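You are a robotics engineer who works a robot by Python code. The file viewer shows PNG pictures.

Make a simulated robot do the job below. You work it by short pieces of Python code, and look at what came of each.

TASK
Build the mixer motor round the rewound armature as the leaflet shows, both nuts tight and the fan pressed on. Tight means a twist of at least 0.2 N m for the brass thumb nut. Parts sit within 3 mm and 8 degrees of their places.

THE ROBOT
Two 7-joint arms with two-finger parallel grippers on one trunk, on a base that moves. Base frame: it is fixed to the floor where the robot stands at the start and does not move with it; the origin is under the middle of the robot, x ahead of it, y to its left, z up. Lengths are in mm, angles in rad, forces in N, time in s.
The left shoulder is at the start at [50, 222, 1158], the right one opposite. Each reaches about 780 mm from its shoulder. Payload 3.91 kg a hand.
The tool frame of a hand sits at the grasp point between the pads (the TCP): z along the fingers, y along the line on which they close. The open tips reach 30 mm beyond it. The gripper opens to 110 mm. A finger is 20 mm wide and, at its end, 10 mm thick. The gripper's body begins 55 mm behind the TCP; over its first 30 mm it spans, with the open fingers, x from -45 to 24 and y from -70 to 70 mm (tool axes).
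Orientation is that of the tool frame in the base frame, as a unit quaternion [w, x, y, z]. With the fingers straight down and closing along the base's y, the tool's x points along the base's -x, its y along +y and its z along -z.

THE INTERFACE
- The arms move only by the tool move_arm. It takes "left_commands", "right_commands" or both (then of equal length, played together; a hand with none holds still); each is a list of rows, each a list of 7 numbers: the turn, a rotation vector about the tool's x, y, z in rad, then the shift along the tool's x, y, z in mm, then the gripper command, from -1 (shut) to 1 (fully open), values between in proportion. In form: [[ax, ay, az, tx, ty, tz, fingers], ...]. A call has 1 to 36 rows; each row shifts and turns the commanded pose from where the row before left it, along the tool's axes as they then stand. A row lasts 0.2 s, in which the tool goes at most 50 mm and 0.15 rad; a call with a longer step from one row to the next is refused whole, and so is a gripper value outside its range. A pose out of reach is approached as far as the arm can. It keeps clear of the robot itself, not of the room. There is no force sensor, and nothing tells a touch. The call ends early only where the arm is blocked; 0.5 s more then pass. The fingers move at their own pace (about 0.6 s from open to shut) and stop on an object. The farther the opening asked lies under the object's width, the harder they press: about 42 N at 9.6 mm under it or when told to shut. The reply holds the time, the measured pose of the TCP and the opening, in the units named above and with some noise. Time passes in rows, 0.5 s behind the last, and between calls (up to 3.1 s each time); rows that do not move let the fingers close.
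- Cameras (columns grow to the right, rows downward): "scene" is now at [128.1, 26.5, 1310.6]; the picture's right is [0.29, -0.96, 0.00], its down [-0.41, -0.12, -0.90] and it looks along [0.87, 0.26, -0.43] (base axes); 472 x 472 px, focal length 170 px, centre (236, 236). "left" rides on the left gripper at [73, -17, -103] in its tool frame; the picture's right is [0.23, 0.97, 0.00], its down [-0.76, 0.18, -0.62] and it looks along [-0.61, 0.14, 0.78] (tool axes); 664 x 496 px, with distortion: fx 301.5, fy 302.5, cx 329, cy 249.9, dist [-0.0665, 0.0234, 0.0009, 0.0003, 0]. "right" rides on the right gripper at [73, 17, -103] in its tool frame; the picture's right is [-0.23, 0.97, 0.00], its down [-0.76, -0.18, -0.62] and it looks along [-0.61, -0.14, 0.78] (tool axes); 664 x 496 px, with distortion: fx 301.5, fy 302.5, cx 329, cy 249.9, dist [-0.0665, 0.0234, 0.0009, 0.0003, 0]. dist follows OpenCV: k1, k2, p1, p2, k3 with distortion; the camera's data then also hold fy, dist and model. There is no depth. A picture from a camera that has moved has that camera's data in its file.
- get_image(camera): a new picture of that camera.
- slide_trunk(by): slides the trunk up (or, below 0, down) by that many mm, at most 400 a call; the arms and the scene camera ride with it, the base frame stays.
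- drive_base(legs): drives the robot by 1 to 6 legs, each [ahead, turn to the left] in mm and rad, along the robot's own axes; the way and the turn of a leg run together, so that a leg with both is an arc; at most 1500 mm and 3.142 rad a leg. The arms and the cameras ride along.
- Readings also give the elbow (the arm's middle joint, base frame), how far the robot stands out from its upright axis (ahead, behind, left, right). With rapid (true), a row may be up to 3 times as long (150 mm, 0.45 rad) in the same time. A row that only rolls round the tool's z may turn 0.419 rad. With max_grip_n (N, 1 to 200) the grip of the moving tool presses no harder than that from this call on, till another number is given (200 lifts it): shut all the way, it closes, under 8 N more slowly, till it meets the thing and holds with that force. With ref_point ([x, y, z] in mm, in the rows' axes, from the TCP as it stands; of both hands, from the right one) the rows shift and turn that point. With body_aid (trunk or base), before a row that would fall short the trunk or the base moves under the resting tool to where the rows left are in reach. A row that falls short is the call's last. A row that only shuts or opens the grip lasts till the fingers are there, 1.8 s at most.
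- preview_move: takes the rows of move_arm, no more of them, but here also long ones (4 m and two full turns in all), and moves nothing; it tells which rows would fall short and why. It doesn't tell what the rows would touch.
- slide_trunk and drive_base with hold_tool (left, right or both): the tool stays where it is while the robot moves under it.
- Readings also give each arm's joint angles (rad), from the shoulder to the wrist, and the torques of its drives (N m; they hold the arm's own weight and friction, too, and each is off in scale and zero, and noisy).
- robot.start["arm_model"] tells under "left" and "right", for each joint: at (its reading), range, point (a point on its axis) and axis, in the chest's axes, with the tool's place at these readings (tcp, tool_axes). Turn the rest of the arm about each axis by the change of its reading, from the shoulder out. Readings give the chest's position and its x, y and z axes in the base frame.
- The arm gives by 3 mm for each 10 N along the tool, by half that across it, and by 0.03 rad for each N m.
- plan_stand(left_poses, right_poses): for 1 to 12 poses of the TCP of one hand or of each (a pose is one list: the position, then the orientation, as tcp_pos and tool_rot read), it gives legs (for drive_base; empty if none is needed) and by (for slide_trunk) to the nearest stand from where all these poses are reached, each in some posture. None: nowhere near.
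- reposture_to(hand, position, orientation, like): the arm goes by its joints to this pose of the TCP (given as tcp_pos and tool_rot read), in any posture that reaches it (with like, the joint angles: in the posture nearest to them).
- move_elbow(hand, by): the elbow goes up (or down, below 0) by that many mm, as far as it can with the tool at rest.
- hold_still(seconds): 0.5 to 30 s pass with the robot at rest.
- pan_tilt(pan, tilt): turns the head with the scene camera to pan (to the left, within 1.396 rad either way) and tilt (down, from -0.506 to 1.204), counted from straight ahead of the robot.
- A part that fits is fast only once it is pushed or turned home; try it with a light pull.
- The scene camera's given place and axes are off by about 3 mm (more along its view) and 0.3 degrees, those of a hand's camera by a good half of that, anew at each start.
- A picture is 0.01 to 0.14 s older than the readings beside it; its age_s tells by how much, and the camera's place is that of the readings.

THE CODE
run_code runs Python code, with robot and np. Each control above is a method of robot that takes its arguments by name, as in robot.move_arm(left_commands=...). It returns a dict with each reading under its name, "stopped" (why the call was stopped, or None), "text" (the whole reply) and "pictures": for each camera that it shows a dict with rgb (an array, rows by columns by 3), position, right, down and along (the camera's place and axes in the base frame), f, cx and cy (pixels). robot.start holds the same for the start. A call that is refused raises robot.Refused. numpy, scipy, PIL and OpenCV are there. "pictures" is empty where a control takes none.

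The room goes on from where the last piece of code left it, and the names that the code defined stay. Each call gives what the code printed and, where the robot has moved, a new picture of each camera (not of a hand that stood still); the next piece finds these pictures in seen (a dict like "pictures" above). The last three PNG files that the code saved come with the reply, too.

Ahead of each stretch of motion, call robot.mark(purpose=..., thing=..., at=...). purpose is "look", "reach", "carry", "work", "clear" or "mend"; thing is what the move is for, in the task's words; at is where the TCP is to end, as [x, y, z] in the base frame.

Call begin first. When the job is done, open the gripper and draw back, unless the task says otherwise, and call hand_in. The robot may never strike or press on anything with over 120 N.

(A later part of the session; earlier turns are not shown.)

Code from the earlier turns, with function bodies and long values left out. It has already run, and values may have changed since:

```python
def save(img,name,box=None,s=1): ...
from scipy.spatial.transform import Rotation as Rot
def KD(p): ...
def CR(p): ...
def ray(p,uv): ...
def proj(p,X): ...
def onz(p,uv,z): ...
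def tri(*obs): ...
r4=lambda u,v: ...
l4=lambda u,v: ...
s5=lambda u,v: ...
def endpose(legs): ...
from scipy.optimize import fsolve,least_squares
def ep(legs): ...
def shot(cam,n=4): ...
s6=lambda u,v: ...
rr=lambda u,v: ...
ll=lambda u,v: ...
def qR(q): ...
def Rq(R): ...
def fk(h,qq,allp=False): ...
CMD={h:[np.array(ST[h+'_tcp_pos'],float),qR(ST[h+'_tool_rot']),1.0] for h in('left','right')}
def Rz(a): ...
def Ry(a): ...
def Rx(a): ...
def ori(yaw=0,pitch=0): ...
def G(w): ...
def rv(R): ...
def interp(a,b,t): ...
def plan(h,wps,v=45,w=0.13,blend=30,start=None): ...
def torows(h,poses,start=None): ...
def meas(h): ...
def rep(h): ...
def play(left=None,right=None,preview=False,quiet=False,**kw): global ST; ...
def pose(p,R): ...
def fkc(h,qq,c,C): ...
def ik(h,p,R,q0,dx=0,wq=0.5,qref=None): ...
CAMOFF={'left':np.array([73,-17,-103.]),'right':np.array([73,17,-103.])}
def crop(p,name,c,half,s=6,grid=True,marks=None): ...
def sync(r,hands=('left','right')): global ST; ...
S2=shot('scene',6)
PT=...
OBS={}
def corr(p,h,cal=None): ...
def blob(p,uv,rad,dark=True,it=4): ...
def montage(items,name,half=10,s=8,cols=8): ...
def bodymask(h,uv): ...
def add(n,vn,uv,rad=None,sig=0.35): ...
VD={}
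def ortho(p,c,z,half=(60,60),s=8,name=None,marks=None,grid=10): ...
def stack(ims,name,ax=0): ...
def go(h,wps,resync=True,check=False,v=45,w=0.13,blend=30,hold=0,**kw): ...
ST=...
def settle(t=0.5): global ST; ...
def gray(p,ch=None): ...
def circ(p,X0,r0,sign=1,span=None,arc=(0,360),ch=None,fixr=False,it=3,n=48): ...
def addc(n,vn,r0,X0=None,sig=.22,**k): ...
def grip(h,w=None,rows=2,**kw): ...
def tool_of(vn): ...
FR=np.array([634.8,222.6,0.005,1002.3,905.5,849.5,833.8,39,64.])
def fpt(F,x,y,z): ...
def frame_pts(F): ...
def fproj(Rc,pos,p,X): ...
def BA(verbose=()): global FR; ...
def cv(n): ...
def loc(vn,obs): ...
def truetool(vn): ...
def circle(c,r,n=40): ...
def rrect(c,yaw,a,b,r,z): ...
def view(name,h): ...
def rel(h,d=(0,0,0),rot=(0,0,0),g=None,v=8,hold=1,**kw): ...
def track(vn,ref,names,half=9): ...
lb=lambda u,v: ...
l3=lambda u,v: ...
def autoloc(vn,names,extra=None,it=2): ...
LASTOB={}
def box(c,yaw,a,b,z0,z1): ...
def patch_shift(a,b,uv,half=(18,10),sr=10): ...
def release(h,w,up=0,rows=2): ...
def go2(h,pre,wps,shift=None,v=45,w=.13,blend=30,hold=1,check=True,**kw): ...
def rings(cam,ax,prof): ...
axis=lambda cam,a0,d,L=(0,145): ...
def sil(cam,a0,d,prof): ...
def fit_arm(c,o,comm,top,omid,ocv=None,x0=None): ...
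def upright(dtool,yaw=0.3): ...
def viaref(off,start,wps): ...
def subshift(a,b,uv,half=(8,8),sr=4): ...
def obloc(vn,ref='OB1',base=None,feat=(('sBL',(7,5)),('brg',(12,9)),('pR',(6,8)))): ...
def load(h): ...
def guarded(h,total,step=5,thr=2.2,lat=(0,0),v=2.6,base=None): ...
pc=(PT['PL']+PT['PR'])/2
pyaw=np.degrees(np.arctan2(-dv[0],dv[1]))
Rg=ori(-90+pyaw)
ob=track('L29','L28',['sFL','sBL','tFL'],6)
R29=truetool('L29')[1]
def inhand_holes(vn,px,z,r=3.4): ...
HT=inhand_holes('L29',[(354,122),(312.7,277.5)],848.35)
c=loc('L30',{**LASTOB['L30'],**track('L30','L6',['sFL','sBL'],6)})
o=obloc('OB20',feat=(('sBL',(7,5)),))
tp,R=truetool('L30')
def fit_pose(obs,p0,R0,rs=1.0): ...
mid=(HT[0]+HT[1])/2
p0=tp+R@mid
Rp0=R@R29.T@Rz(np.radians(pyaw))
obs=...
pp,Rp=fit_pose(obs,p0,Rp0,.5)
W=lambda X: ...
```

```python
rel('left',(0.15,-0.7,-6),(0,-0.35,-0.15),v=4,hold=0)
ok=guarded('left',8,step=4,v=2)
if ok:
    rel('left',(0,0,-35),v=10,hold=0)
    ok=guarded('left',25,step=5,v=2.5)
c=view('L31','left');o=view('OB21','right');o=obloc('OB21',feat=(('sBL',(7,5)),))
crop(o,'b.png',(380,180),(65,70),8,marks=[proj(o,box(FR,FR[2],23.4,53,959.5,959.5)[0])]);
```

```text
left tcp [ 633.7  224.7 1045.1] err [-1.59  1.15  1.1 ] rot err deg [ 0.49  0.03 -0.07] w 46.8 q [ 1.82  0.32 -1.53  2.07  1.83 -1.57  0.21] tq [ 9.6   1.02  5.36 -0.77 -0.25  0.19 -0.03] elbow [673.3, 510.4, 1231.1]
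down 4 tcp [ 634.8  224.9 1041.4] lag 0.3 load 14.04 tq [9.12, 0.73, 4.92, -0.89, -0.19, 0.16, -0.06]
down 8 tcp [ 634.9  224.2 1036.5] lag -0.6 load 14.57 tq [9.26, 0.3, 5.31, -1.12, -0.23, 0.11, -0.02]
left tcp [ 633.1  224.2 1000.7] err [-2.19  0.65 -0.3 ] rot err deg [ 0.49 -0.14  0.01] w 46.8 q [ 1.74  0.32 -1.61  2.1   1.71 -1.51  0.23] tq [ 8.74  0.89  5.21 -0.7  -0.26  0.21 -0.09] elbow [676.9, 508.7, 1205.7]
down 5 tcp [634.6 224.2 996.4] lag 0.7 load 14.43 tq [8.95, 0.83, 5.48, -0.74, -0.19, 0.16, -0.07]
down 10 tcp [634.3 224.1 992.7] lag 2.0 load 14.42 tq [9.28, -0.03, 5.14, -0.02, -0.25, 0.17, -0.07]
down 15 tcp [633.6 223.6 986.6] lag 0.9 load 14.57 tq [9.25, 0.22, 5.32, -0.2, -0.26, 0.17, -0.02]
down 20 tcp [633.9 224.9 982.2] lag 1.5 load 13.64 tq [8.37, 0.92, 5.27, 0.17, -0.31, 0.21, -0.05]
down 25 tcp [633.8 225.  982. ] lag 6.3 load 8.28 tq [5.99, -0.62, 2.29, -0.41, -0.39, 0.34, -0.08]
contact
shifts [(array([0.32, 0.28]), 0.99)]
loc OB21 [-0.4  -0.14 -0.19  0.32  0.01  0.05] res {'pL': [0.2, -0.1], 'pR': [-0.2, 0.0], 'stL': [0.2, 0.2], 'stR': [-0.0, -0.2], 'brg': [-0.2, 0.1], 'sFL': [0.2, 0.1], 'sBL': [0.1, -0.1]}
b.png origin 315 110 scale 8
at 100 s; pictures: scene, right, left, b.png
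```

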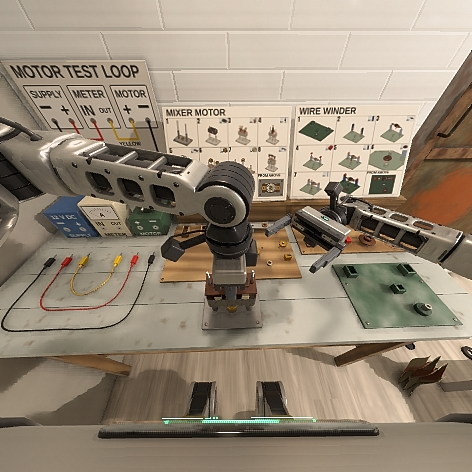

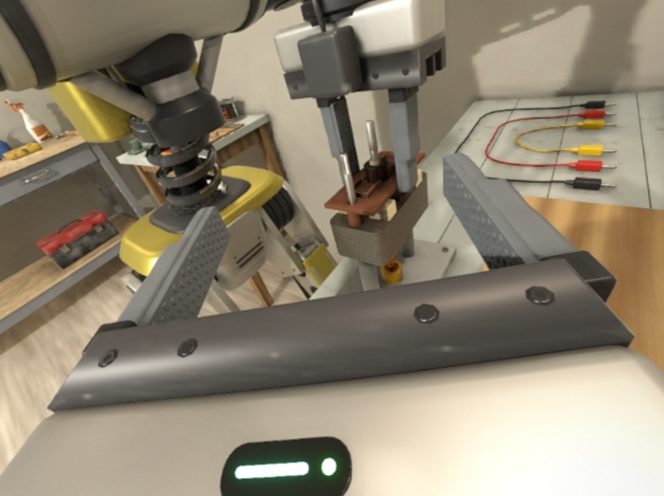

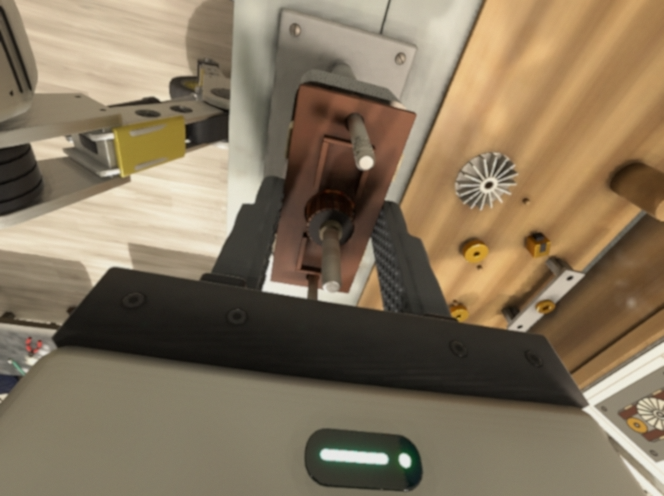

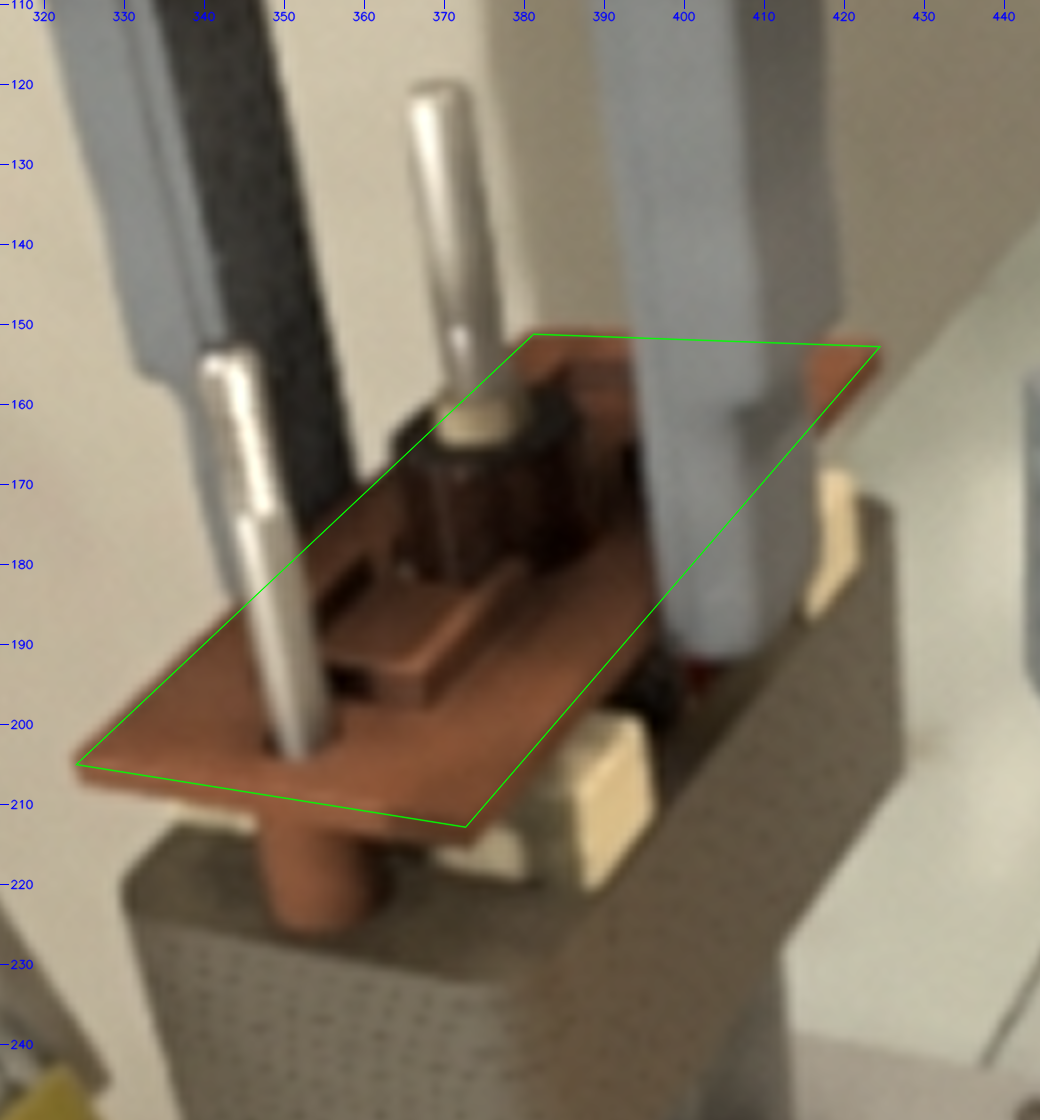

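```python
for v in('L9','L14','L20','L22','L27'):
    if v not in VD or v in('L14','L20','L27'):
        try: autoloc(v,['fan','nut1']+(['PR'] if v!='L22' else []))
        except Exception as e: print(v,e)
stack([ortho(cv(v),[868,163],845,(22,22),9) for v in('R1','L9','L14','L22')],'a.png',1)
stack([ortho(cv(v),[797,37],845,(22,22),9) for v in('R1','L21','L23')]+[ortho(cv('L12'),[848,42],842,(22,22),9)],'b.png',1)
for az in(-120,-130):
  for pit in(-70,-80):
    R=ori(az+180,pit);d=np.array([np.cos(np.radians(az)),np.sin(np.radians(az)),0])
    cam=np.array([635,223,1110.])-250*d;p=cam-R@CAMOFF['left']
    x,e,el=ik('left',p,R,np.array([1.2,.8,-1.3,1.6,2.4,-1.5,1.2]));print(az,pit,p.round(),x,round(e,1),el.round(),[(p+R@[0,s*65,30]).round() for s in(1,-1)])
```

```text
loc L14 [ 0.12  0.05 -0.1   0.35  0.05  0.73] res {'fan': [0.0, -0.0], 'nut1': [-0.2, -0.0], 'PR': [0.0, 0.0]}
loc L20 [ 0.25  0.72 -0.22 -1.25  0.69  1.17] res {'fan': [0.0, 0.1], 'nut1': [-0.2, -0.0], 'PR': [0.0, -0.0]}
loc L27 [ 0.19  0.09 -0.56  0.5   1.09  0.83] res {'fan': [-0.0, 0.1], 'nut1': [-0.3, 0.0], 'PR': [0.1, -0.1]}
-120 -70 [ 709.  386. 1006.] [ 1.14  1.05 -1.28  1.64  2.58 -1.48  1.53] 0.0 [ 550.  685. 1096.] [array([639., 394., 996.]), array([752., 329., 996.])]
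-120 -80 [ 701.  371. 1020.] [ 1.09  1.03 -1.28  1.65  2.73 -1.46  1.49] 0.0 [ 550.  683. 1087.] [array([ 630.,  378., 1015.]), array([ 742.,  313., 1015.])]
-130 -70 [ 737.  370. 1006.] [ 1.23  0.84 -1.34  1.4   2.57 -1.67  1.47] 0.0 [ 598.  645. 1094.] [array([669., 391., 996.]), array([768., 307., 996.])]
-130 -80 [ 726.  357. 1020.] [ 1.13  0.82 -1.24  1.42  2.67 -1.68  1.5 ] 0.0 [ 594.  641. 1072.] [array([ 657.,  377., 1015.]), array([ 756.,  293., 1015.])]
at 100 s; pictures: a.png, b.png
```

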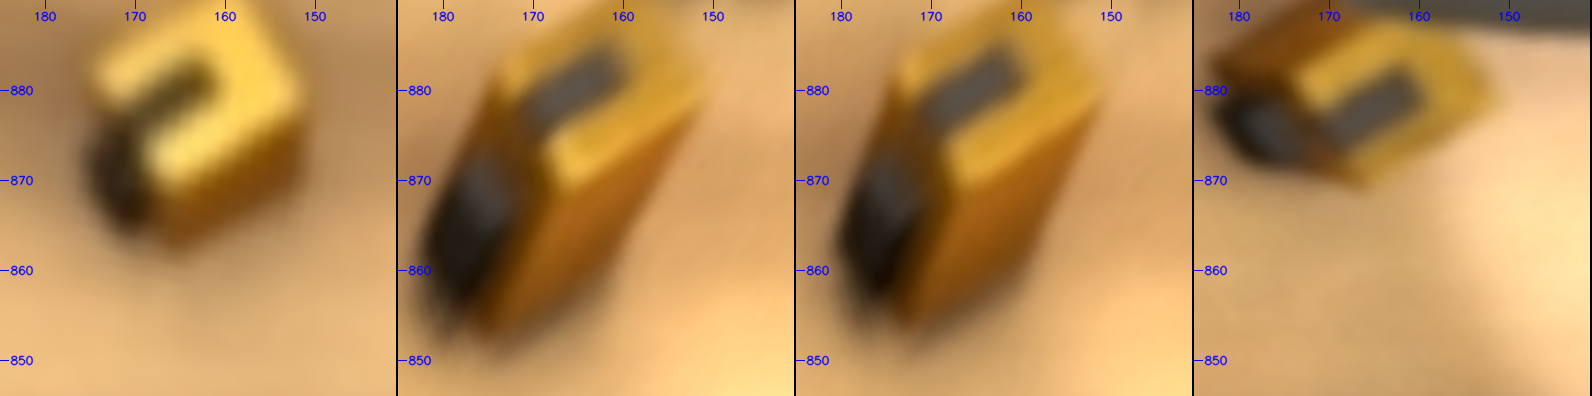

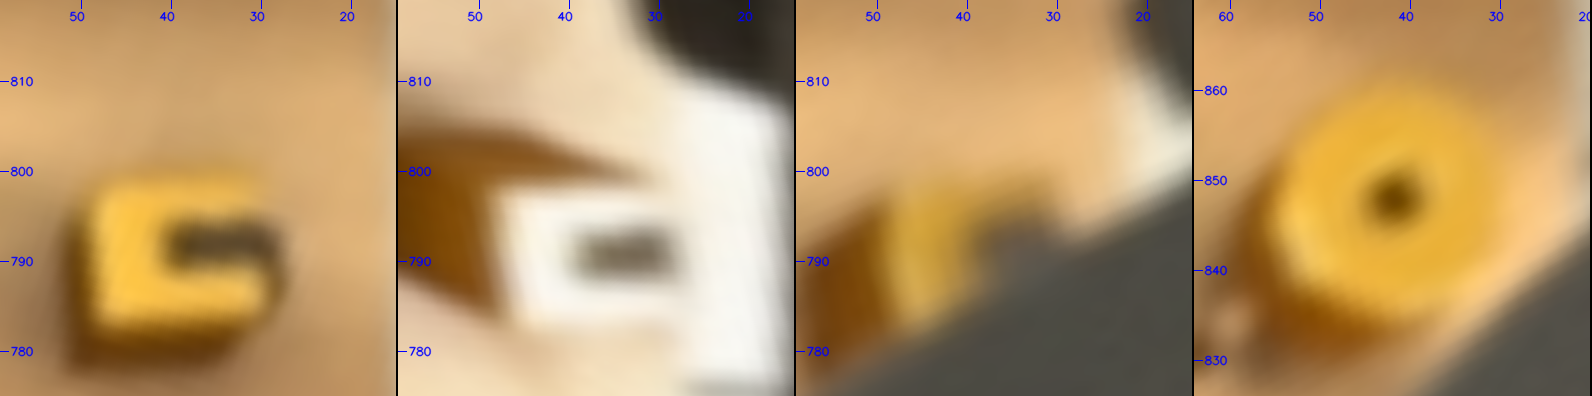

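```python
robot.mark(purpose="clear",thing="brush plate",at=[634,224,1066])
play(left=release('left',60,5,1),quiet=True)
az=-125;RL=ori(az+180,-75);d=np.array([np.cos(np.radians(az)),np.sin(np.radians(az)),0])
pL=np.array([635,223,1112.])-250*d-RL@CAMOFF['left'];print(pL)
for h in('left','right'):
    p,R=meas(h);CMD[h]=[p,R,CMD[h][2]]
Rmid=interp(CMD['left'],[pL,RL,1],.4)[1]
psl=plan('left',[dict(p=[634.5,225,1072],b=18,v=35),dict(p=[690,345,1085],R=Rmid,b=60),dict(p=pL,R=RL,g=1.0)],w=.14)
psr=plan('right',[dict(p=[820,125,1010],R=ori(-58,-25),b=70),dict(p=[880.5,163,950],R=ori(-60),g=G(36),b=20),dict(p=[880.5,163,895],v=20)],w=.11)
print(len(psl),len(psr))
for x in psl[::2]: print(x[0].round(),[(x[0]+x[1]@[0,s*(x[2]+1)*27.5+s*10,30]).round() for s in(1,-1)],(x[0]+x[1]@CAMOFF['left']).round())
t=play(left=psl,right=psr,preview=True)
```

```text
[ 718.24  371.52 1014.83]
23 18
[ 634.  224. 1001.] [array([675., 224., 971.]), array([595., 224., 970.])] [ 617.  296. 1104.]
[ 636.  228. 1068.] [array([ 675.,  229., 1038.]), array([ 595.,  227., 1039.])] [ 618.  300. 1172.]
[ 650.  258. 1076.] [array([ 683.,  269., 1040.]), array([ 606.,  250., 1053.])] [ 636.  321. 1185.]
[ 664.  289. 1079.] [array([ 688.,  307., 1039.]), array([ 620.,  272., 1062.])] [ 655.  344. 1193.]
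[ 678.  319. 1082.] [array([ 691.,  343., 1040.]), array([ 636.,  294., 1071.])] [ 677.  367. 1200.]
[ 689.  340. 1080.] [array([ 690.,  369., 1038.]), array([ 651.,  306., 1075.])] [ 698.  383. 1200.]
[ 695.  350. 1071.] [array([ 684.,  383., 1030.]), array([ 664.,  306., 1072.])] [ 715.  390. 1191.]
[ 700.  355. 1060.] [array([ 676.,  389., 1021.]), array([ 679.,  301., 1064.])] [ 730.  394. 1177.]
[ 705.  359. 1048.] [array([ 667.,  393., 1014.]), array([ 698.,  299., 1053.])] [ 745.  400. 1161.]
[ 710.  364. 1036.] [array([ 658.,  393., 1010.]), array([ 718.,  299., 1039.])] [ 759.  408. 1144.]
[ 715.  368. 1024.] [array([ 652.,  390., 1007.]), array([ 739.,  304., 1022.])] [ 771.  419. 1126.]
[ 718.  372. 1015.] [array([ 648.,  385., 1007.]), array([ 755.,  310., 1007.])] [ 778.  428. 1112.]
preview 23 every row is in reach
at 101 s; pictures: scene, right, left
```

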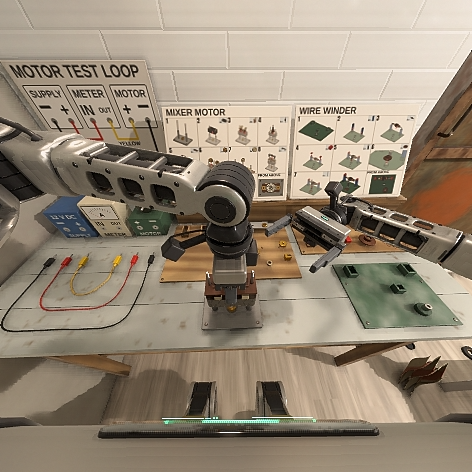

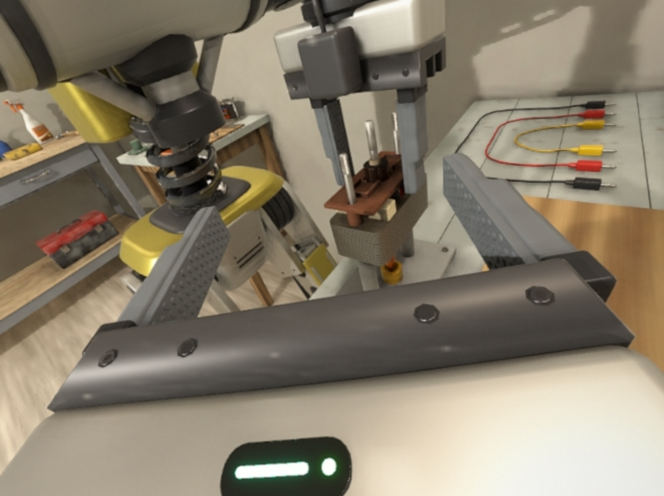

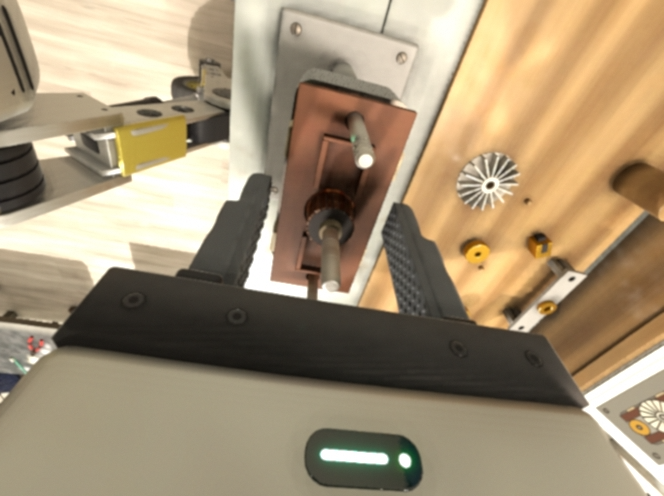

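```python
robot.mark(purpose="reach",thing="first brush",at=[880.5,163,865.5])
play(left=psl+[psl[-1]],right=psr)
c=view('R2','right');o=view('LO1','left')
ortho(c,[880,163],845,(25,25),14,'a.png');crop(o,'b.png',(325,170),(80,100),6,marks=[proj(o,PT[n]) for n in('pL','pR','sBL','sBR','sFL','brg')]+[proj(o,[FR[0],FR[1],1009.5])]);
```

```text
left tcp [ 718.6  371.9 1014.8] err [ 0.36  0.38 -0.03] rot err deg [ 0.12 -0.22 -0.24] w 107.5 q [ 1.35  0.95 -1.56  1.53  2.76 -1.53  1.4 ] tq [10.31  1.72  5.76  1.14  0.76  0.03 -0.09] elbow [581.0, 667.9, 1115.5]
right tcp [880.8 162.  895.6] err [ 0.3 -1.   0.6] rot err deg [-0.1   0.06 -0.  ] w 36.2 q [ 1.54  0.14 -1.81  1.01 -1.46  1.35 -1.26] tq [15.86 -0.19  4.13  0.34  0.05  0.16  0.  ] elbow [676.0, -32.2, 1147.3]
b.png origin 245 70 scale 6
at 106 s; pictures: scene, right, left, a.png, b.png
```

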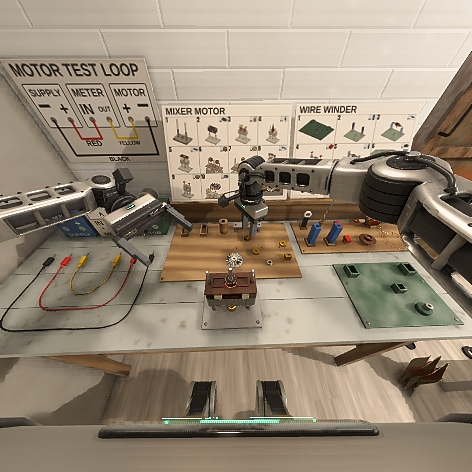

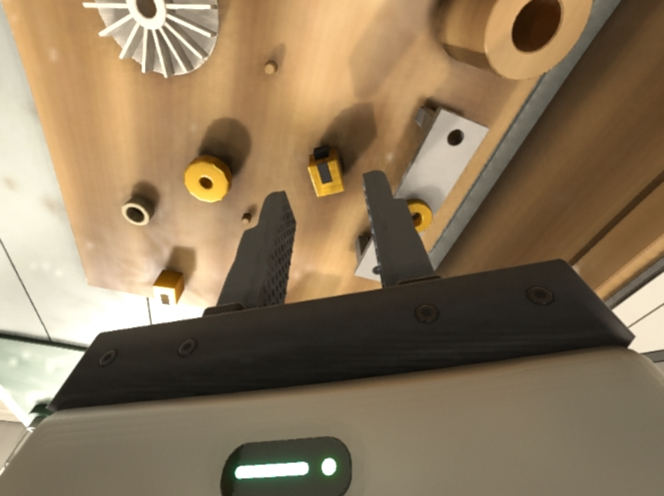

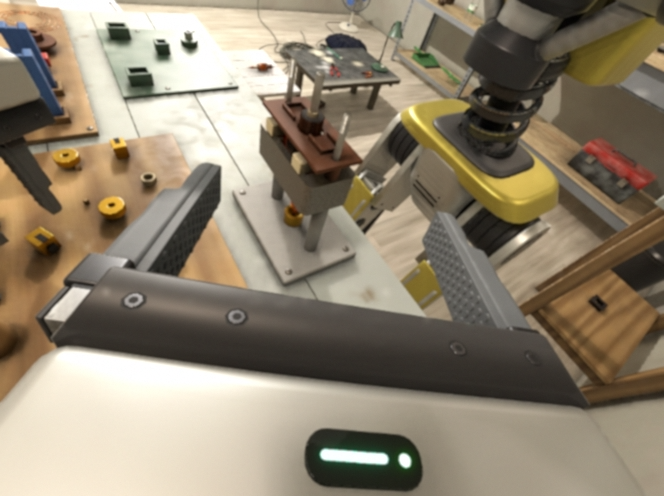

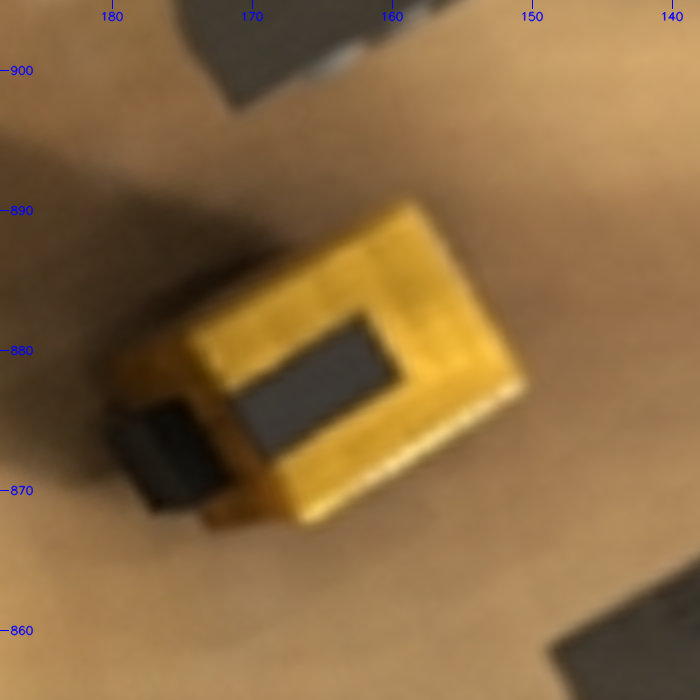

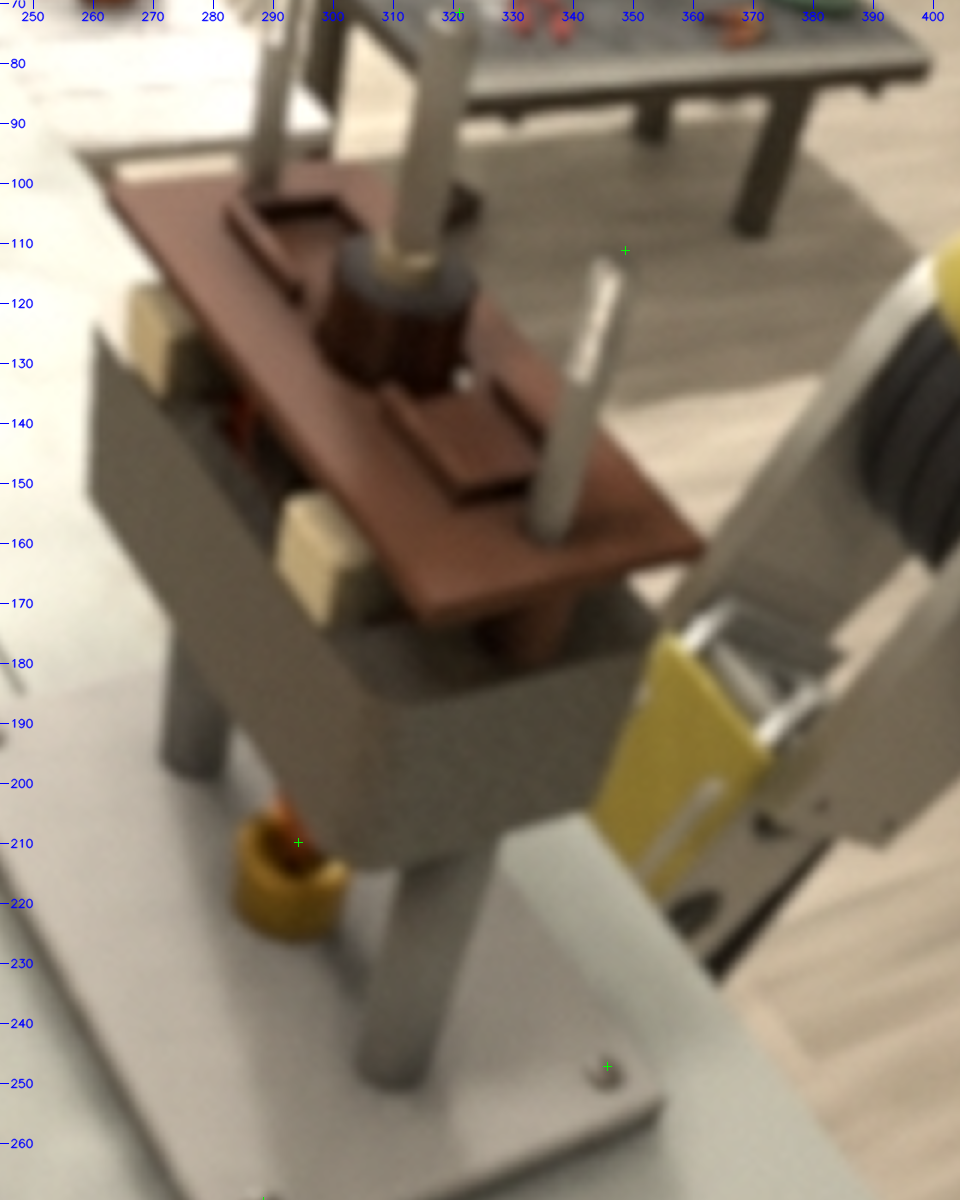

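```python
PT['nut2']=np.array([848,41.5,842.])
it=[(n+' LO1',o,proj(o,PT[n]),[proj(o,PT[n])]) for n in('pL','pR','sFL','sBL','sBR','brg','nut1','nut2','spc')]+[(n+' R2',c,proj(c,PT[n]),[proj(c,PT[n])]) for n in('fan','nut1','spc','brL','brR')]
montage(it,'a.png',14,9,5)
```

```text
at 106 s; pictures: a.png
```

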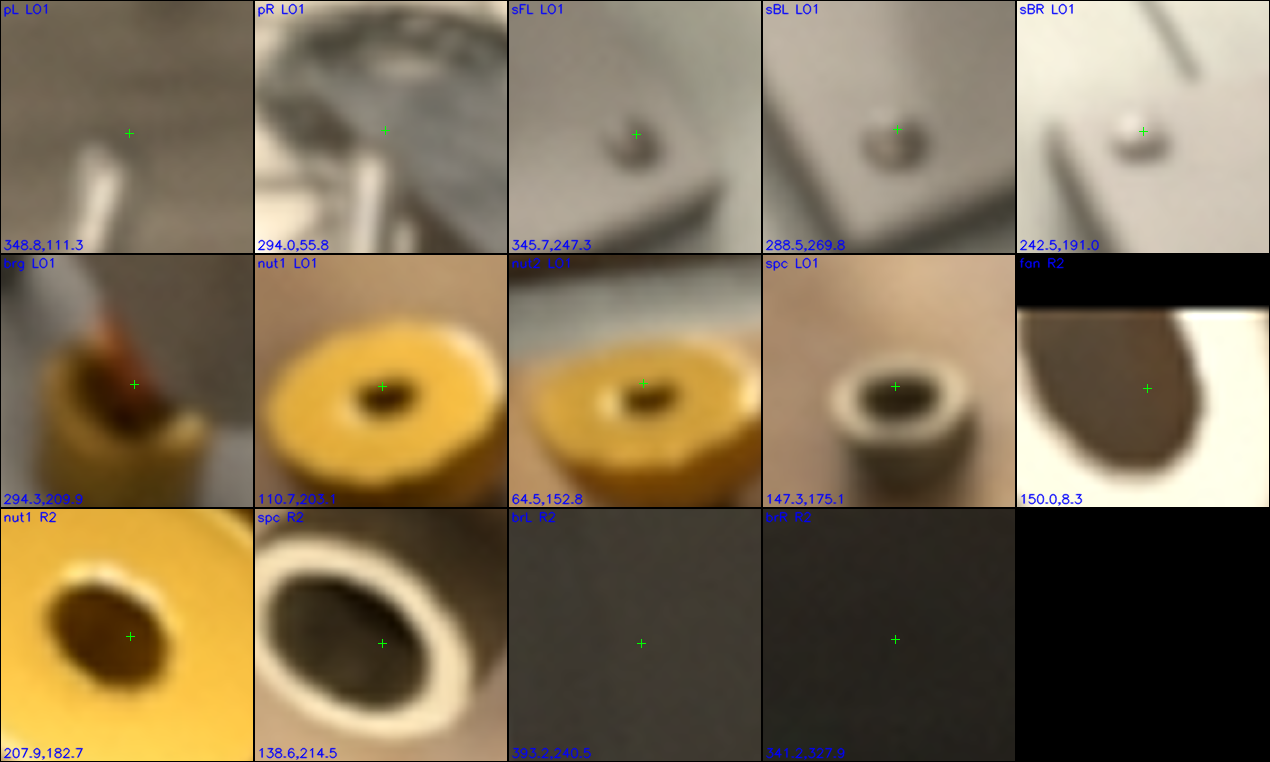

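```python
for uv in((455,137),(419,215),(377,270)): print(uv,onz(c,uv,856.2))
print(PT['brL'],PT['brR'],'holder',onz(c,(537,25),878),'fan',onz(c,(146,6),839.8))
s=robot.get_image(camera='scene')['pictures']['scene']
stack([crop(S2,None,(255,235),(50,30),8),crop(s,None,(255,235),(50,30),8)],'a.png')
ortho(c,[880,150],856,(90,130),4,'b.png',marks=[PT['brL'],PT['brR']],grid=20);
```

```text
(455, 137) [929.36 205.93 856.2 ]
(419, 215) [933.   162.02 856.2 ]
(377, 270) [926.55 117.1  856.2 ]
[926.59 141.69 856.23] [923.64  53.73 856.24] holder [925.1 250.6 878. ] fan [785.13 214.05 839.8 ]
at 106 s; pictures: a.png, b.png
```

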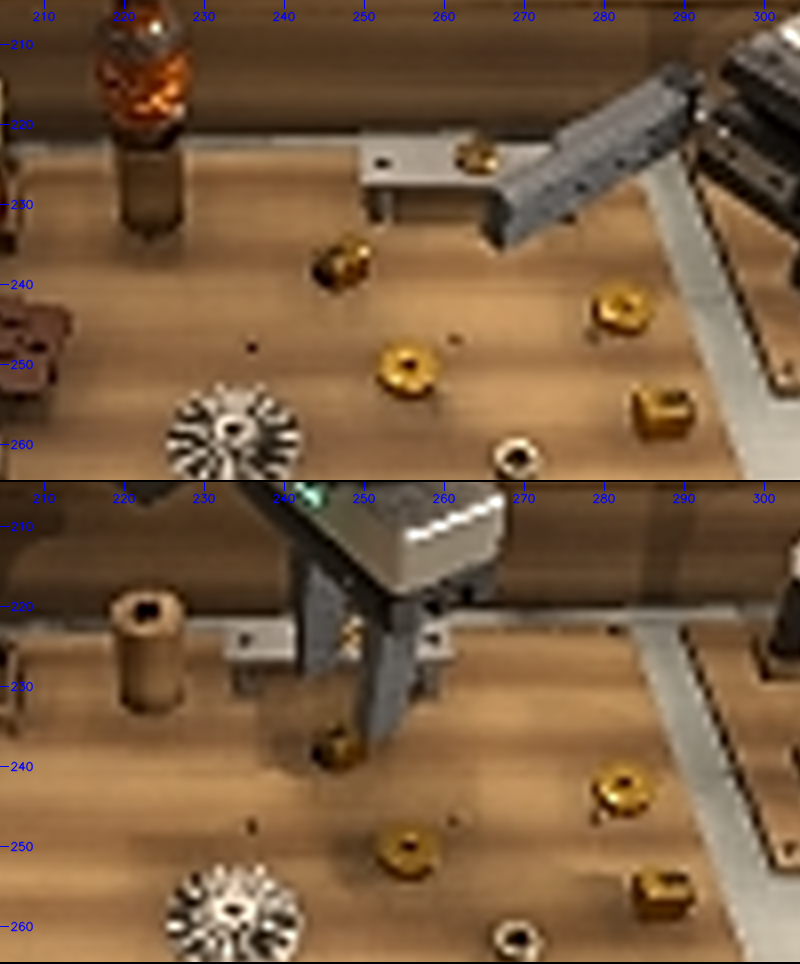

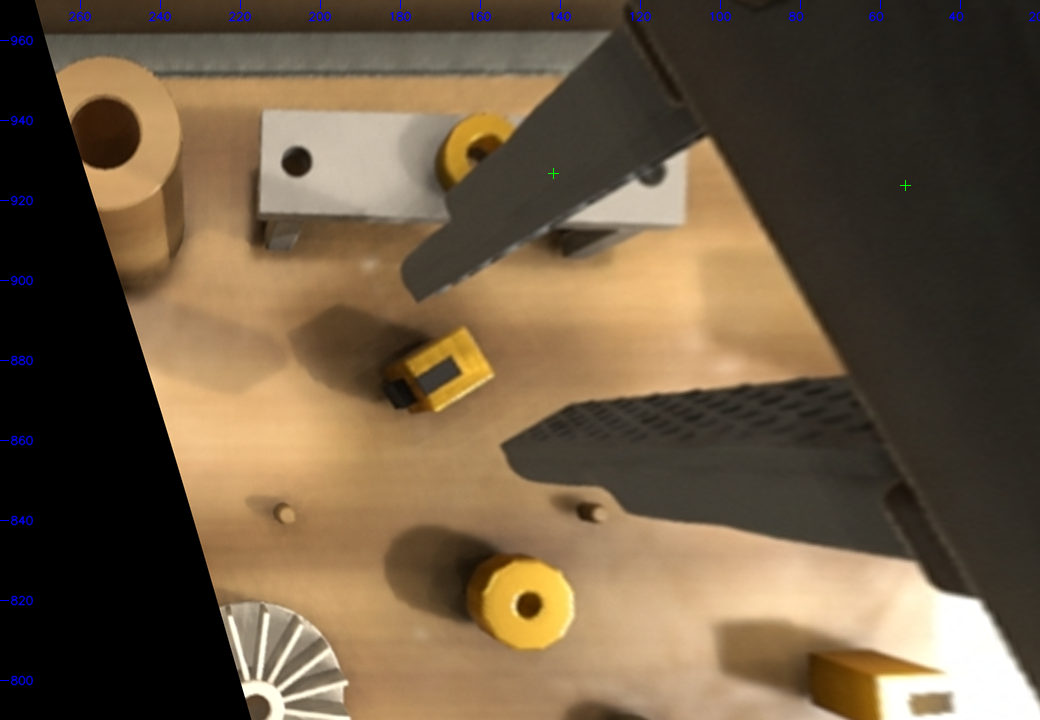

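```python
for n,uv in dict(pL=(345.5,114.0),pR=(292.2,58.8),sFL=(345.5,248.5),sBL=(288.3,271.4),sBR=(242.2,191.8),brg=(293.4,211),nut1=(111.0,204.4),nut2=(64.9,154.4),spc=(147.7,176.5)).items(): add(n,'LO1',uv,sig=.6 if n in('pR','brg') else .4)
print(addc('nut1','R2',2.8,onz(c,(205.4,182.7),842)),addc('spc','R2',5.3,onz(c,(134.7,214.4),836)),addc('fan','R2',3.6,onz(c,(144.5,4),839.8),sig=.5,arc=(150,330)))
for v in('L12','L21','L25','L14'):
    for n,ob in LASTOB[v].items(): OBS[(n,v)]=ob
    cc=cv(v)
    for n,r0 in(('spc',5.0),('nut2',2.4)):
        if (n,v) in(('spc','L12'),('spc','L21'),('nut2','L12'),('nut2','L14')):
            uv=blob(cc,proj(cc,PT[n]),301*(r0+1.8)/((PT[n]-cc['position'])@cc['along'])+.5);print(n,v,addc(n,v,r0,onz(cc,uv,PT[n][2]),sig=.35))
for v in('L12','L25'):
    cc=cv(v);OBS[('pL',v)]=(proj(cc,circ(cc,PT['pL'],2.0,sign=0,span=1.3)[0]),.4)
OLD=FR.copy()
BA(['nut1','nut2','spc','fan','PR']);print({k:VD[k].round(1) for k in('LO1','R2','L12','L21','L25','L6','OB1')},FR-OLD)
```

```text
(array([814.6 , 139.25, 842.  ]), np.float64(3.6004716476405583), 0.14303056332452818) (array([769.29,  99.89, 836.  ]), np.float64(5.702361380495374), 0.08239719815889107) (array([785.04, 214.07, 839.8 ]), np.float64(4.051949548777852), 0.0896355034846589)
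spc L12 (array([771.34, 100.64, 836.05]), np.float64(4.744345274533293), 0.14625943091586052)
nut2 L12 (array([847.85,  41.6 , 842.  ]), np.float64(2.4294798235791797), 0.08648951119738779)
spc L21 (array([771.05, 100.46, 836.05]), np.float64(4.912862839818878), 0.14958411251783657)
nut2 L14 (array([848.16,  41.31, 842.  ]), np.float64(2.274710138337941), 0.07121178349534395)
PR [825.77 295.23 848.17] sd [0.41 0.42 0.58] 9
fan [786.77 214.22 839.89] sd [0.4  0.41 0.57] 10
nut1 [816.14 139.99 841.97] sd [0.43 0.47 0.62] 9
nut2 [847.81  42.26 842.54] sd [0.69 0.8  0.93] 4
spc [771.41 101.17 836.39] sd [0.46 0.52 0.65] 7
FR [ 634.85  223.77    0.01 1001.2   904.29  847.71  832.38   38.85   64.03] yaw deg 0.3 sd [0.36 0.39 0.   0.48 0.54 0.71 0.57 0.16 0.18]
CAL {'left': array([ 0.26, -1.29, -2.38,  0.59, -2.83, -0.4 ]), 'right': array([ 0.88,  0.26,  2.48, -3.85, -0.29,  1.53])} sd [0.4  0.46 0.53 1.09 0.95 1.15 0.56 0.57 0.58 1.61 1.2  1.28]
rms 0.221 big {('sBL', 'L3'): array([0.67, 0.68]), ('brg', 'L3'): array([-0.35, -0.99]), ('stL', 'L6'): array([-0.3,  0.8]), ('pL', 'LO1'): array([ 1.22, -0.08])}
{'LO1': array([ 0.9, -0.3, -0.9,  0.7, -1.6,  1.3]), 'R2': array([ 0.5, -0.4,  0.3,  0.2,  0.8,  0.2]), 'L12': array([ 0.5,  0.2,  0.5, -1.4, -0. , -0.4]), 'L21': array([-0.1,  0.1,  0. , -0.4, -0.3,  0.3]), 'L25': array([ 0.3,  0.1, -0.6,  0.4,  2.1,  0.5]), 'L6': array([-0.7, -0.3, -0. ,  0.1,  0.7, -0.5]), 'OB1': array([-0.2,  0.2,  0.3, -0.1,  0.4, -0.7])} [ 0.24  0.38 -0.   -0.6  -0.4  -0.24 -0.21 -0.02  0.21]
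at 106 s; pictures: none, as the robot has not moved
```

```python
OBS[('pL','LO1')]=(np.array([346.2,114.0]),.6)
c=cv('R2');o=cv('LO1')
def brush_marks(cam,ctr,azd,L=18.4,Wd=15.4,H=16):
    a=np.radians(azd-90);B=box(ctr,a,Wd/2,L/2,ctr[2],ctr[2]-H);return [proj(cam,x) for x in B]
b1=np.array([880.4,163.2,845.0])
stack([ortho(c,b1,845,(20,20),16,marks=[box(b1,np.radians(31),7.7,9.2,0,0)[0]],grid=5),crop(o,None,proj(o,b1-[0,0,8]),26,12,marks=brush_marks(o,b1,121))],'a.png',1);print(truetool('R2')[0])
```

```text
[881.33 162.28 895.08]
at 106 s; pictures: a.png
```

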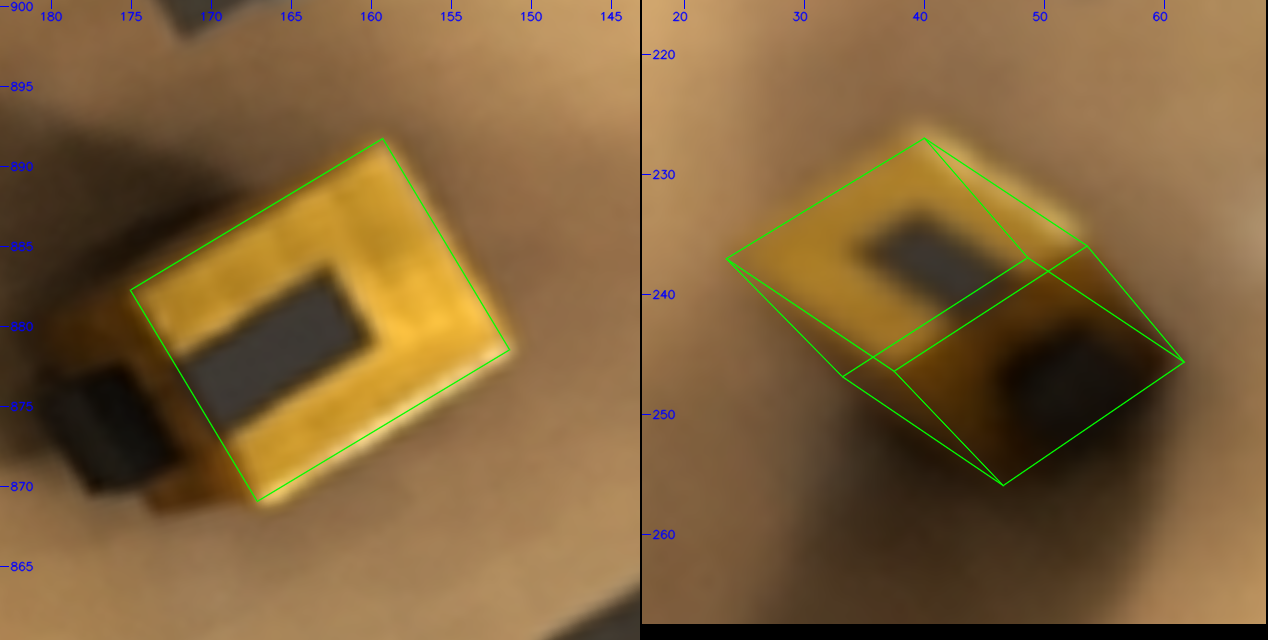

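```python
tp,R=truetool('R2');Rg=ori(-59)
rel('right',np.array([880.3,163.1,865.8])-tp,-np.degrees(rv(R@Rg.T)),v=12,hold=0,g=G(27),quiet=True)
grip('right',rows=2)
c=view('R3','right')
if 14<ST['right_width']<17:
    robot.mark(purpose="carry",thing="first brush",at=[635,200.5,997])
    p=meas('right')[0]
    go('right',[dict(p=p+[0,0,50],v=25,b=25),dict(p=[770,185,1055],R=ori(-80),b=60),dict(p=[660,204,1060],R=ori(-89.7),b=14),dict(p=[635,200.4,1056],v=20,b=6),dict(p=[635,200.4,1018],v=14)],check=True,hold=2)
    c=view('R4','right');o=view('LO2','left')
    crop(o,'b.png',(305,100),(55,55),10)
```

```text
right tcp [878.7 163.6 866. ] err [-0.77 -0.22  0.28] rot err deg [-0.22  0.27 -0.34] w 14.6 q [ 1.49  0.12 -1.83  0.98 -1.48  1.31 -1.28] tq [15.7  -0.27  3.86  0.68  0.13  0.19 -0.01] elbow [674.6, -27.0, 1130.4]
right tcp [ 634.3  197.6 1017.5] err [-0.7 -2.8 -0.5] rot err deg [ 0.41 -0.08  0.51] w 14.6 q [ 1.89  0.33 -1.68  2.1  -1.31  1.41  0.12] tq [10.76  0.86  4.33 -0.56  0.1   0.15 -0.03] elbow [655.2, -88.4, 1245.2]
b.png origin 250 45 scale 10
at 111 s; pictures: scene, right, b.png
```

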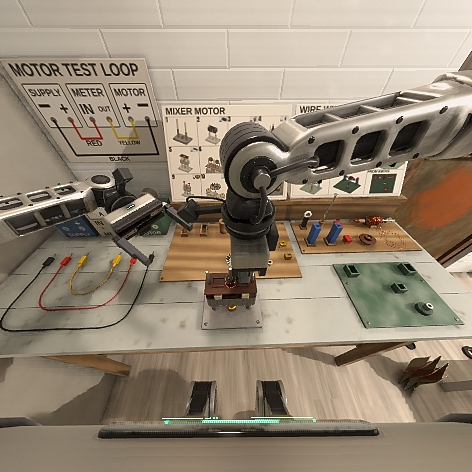

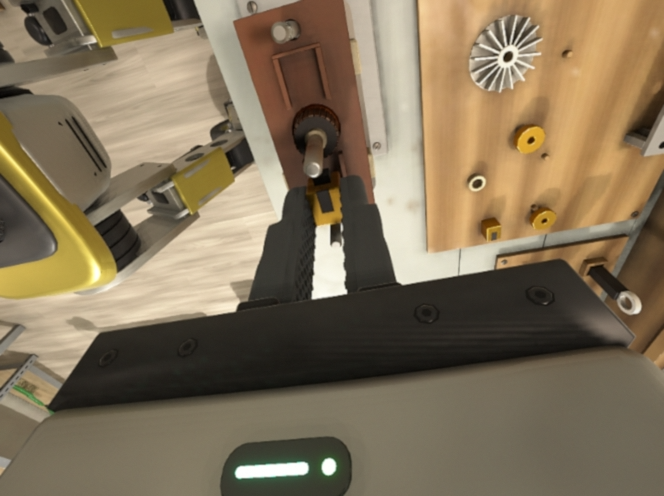

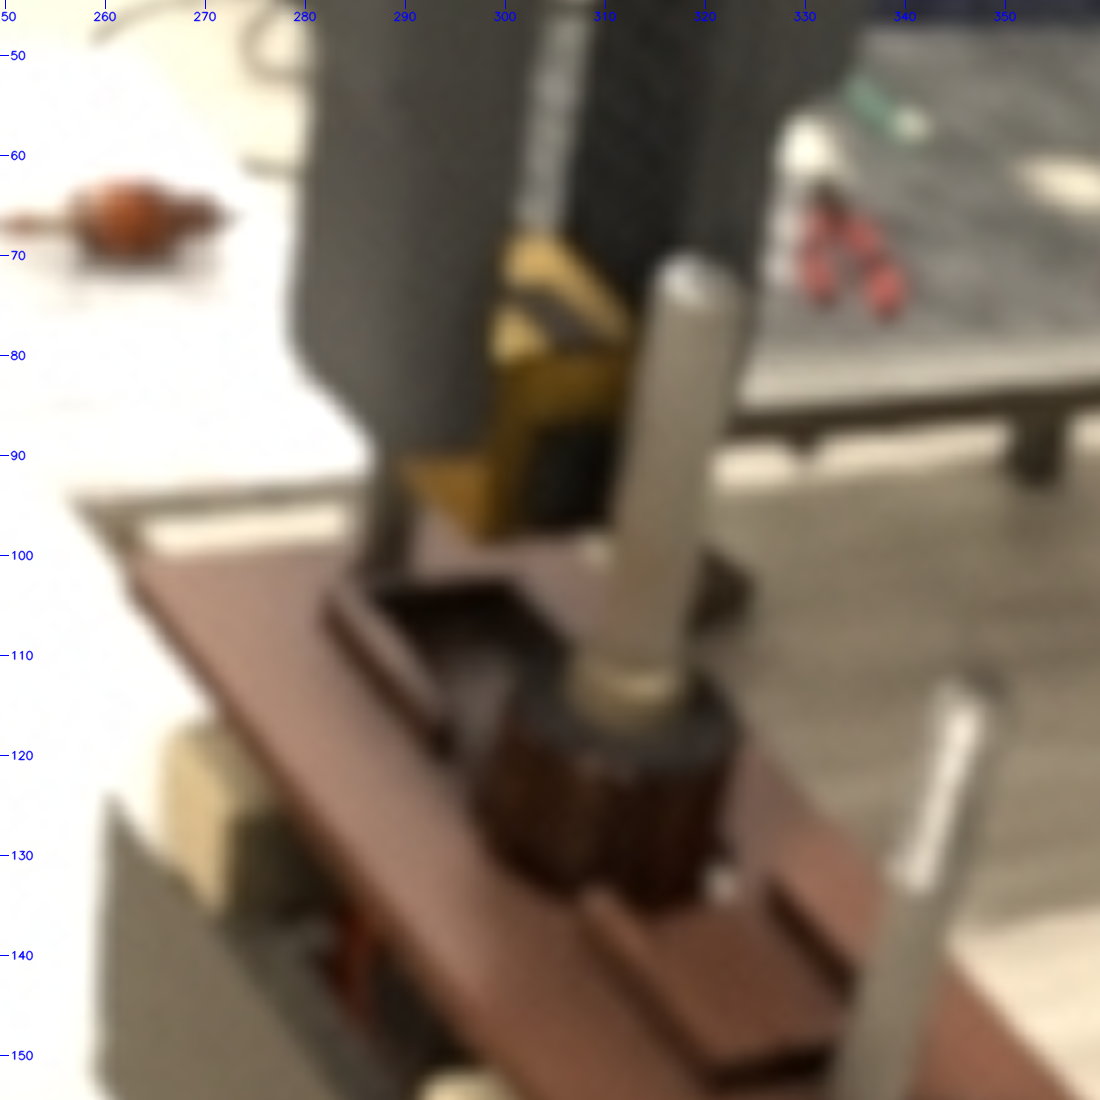

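```python
def autoloc(vn,names,extra=None,it=2,quiet=True):
    import io,contextlib
    RAD=dict(fan=3.6,nut1=2.9,nut2=2.9,spc=5.3,brL=3.4,brR=3.4)
    for k in range(it):
        c=cv(vn);ob=dict(extra or {})
        for n in names:
            uv=proj(c,PT[n]);d=(PT[n]-c['position'])@c['along']
            if k==0: uv=blob(c,uv,301*(RAD[n]+1.6)/d+.5)
            X,r,e=circ(c,onz(c,uv,PT[n][2]),RAD[n]);ob[n]=(proj(c,X),.25 if e<.15 else .45)
        if k==it-1: c=loc(vn,ob)
        else:
            with contextlib.redirect_stdout(io.StringIO()): loc(vn,ob)
    LASTOB[vn]=ob;return c
c=autoloc('R4',['fan','nut1','nut2','spc'])
crop(c,'a.png',(320,125),(75,125),5,marks=[proj(c,PT[n]) for n in('pL','sBR','sFL')]+[proj(c,[FR[0],FR[1],1009])])
ZP=959.3
stack([ortho(c,[635,235],ZP+4,(28,45),11,marks=[box(fpt(FR,0,23.3,0),FR[2],8.5,10,0,0)[0],box(fpt(FR,0,-23.3,0),FR[2],8.5,10,0,0)[0]],grid=5),
       ortho(c,[635,200],truetool('R4')[0][2]-20.3,(16,30),11,marks=[truetool('R4')[0]],grid=5)],'b.png');print(truetool('R4')[0])
```

```text
loc R4 [ 0.1   0.23  0.19 -0.3  -0.81  1.18] res {'fan': [0.1, 0.0], 'nut1': [-0.0, -0.0], 'nut2': [-0.1, 0.0], 'spc': [0.0, -0.1]}
a.png origin 245 0 scale 5
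[ 634.23  197.28 1017.52]
at 111 s; pictures: a.png, b.png
```

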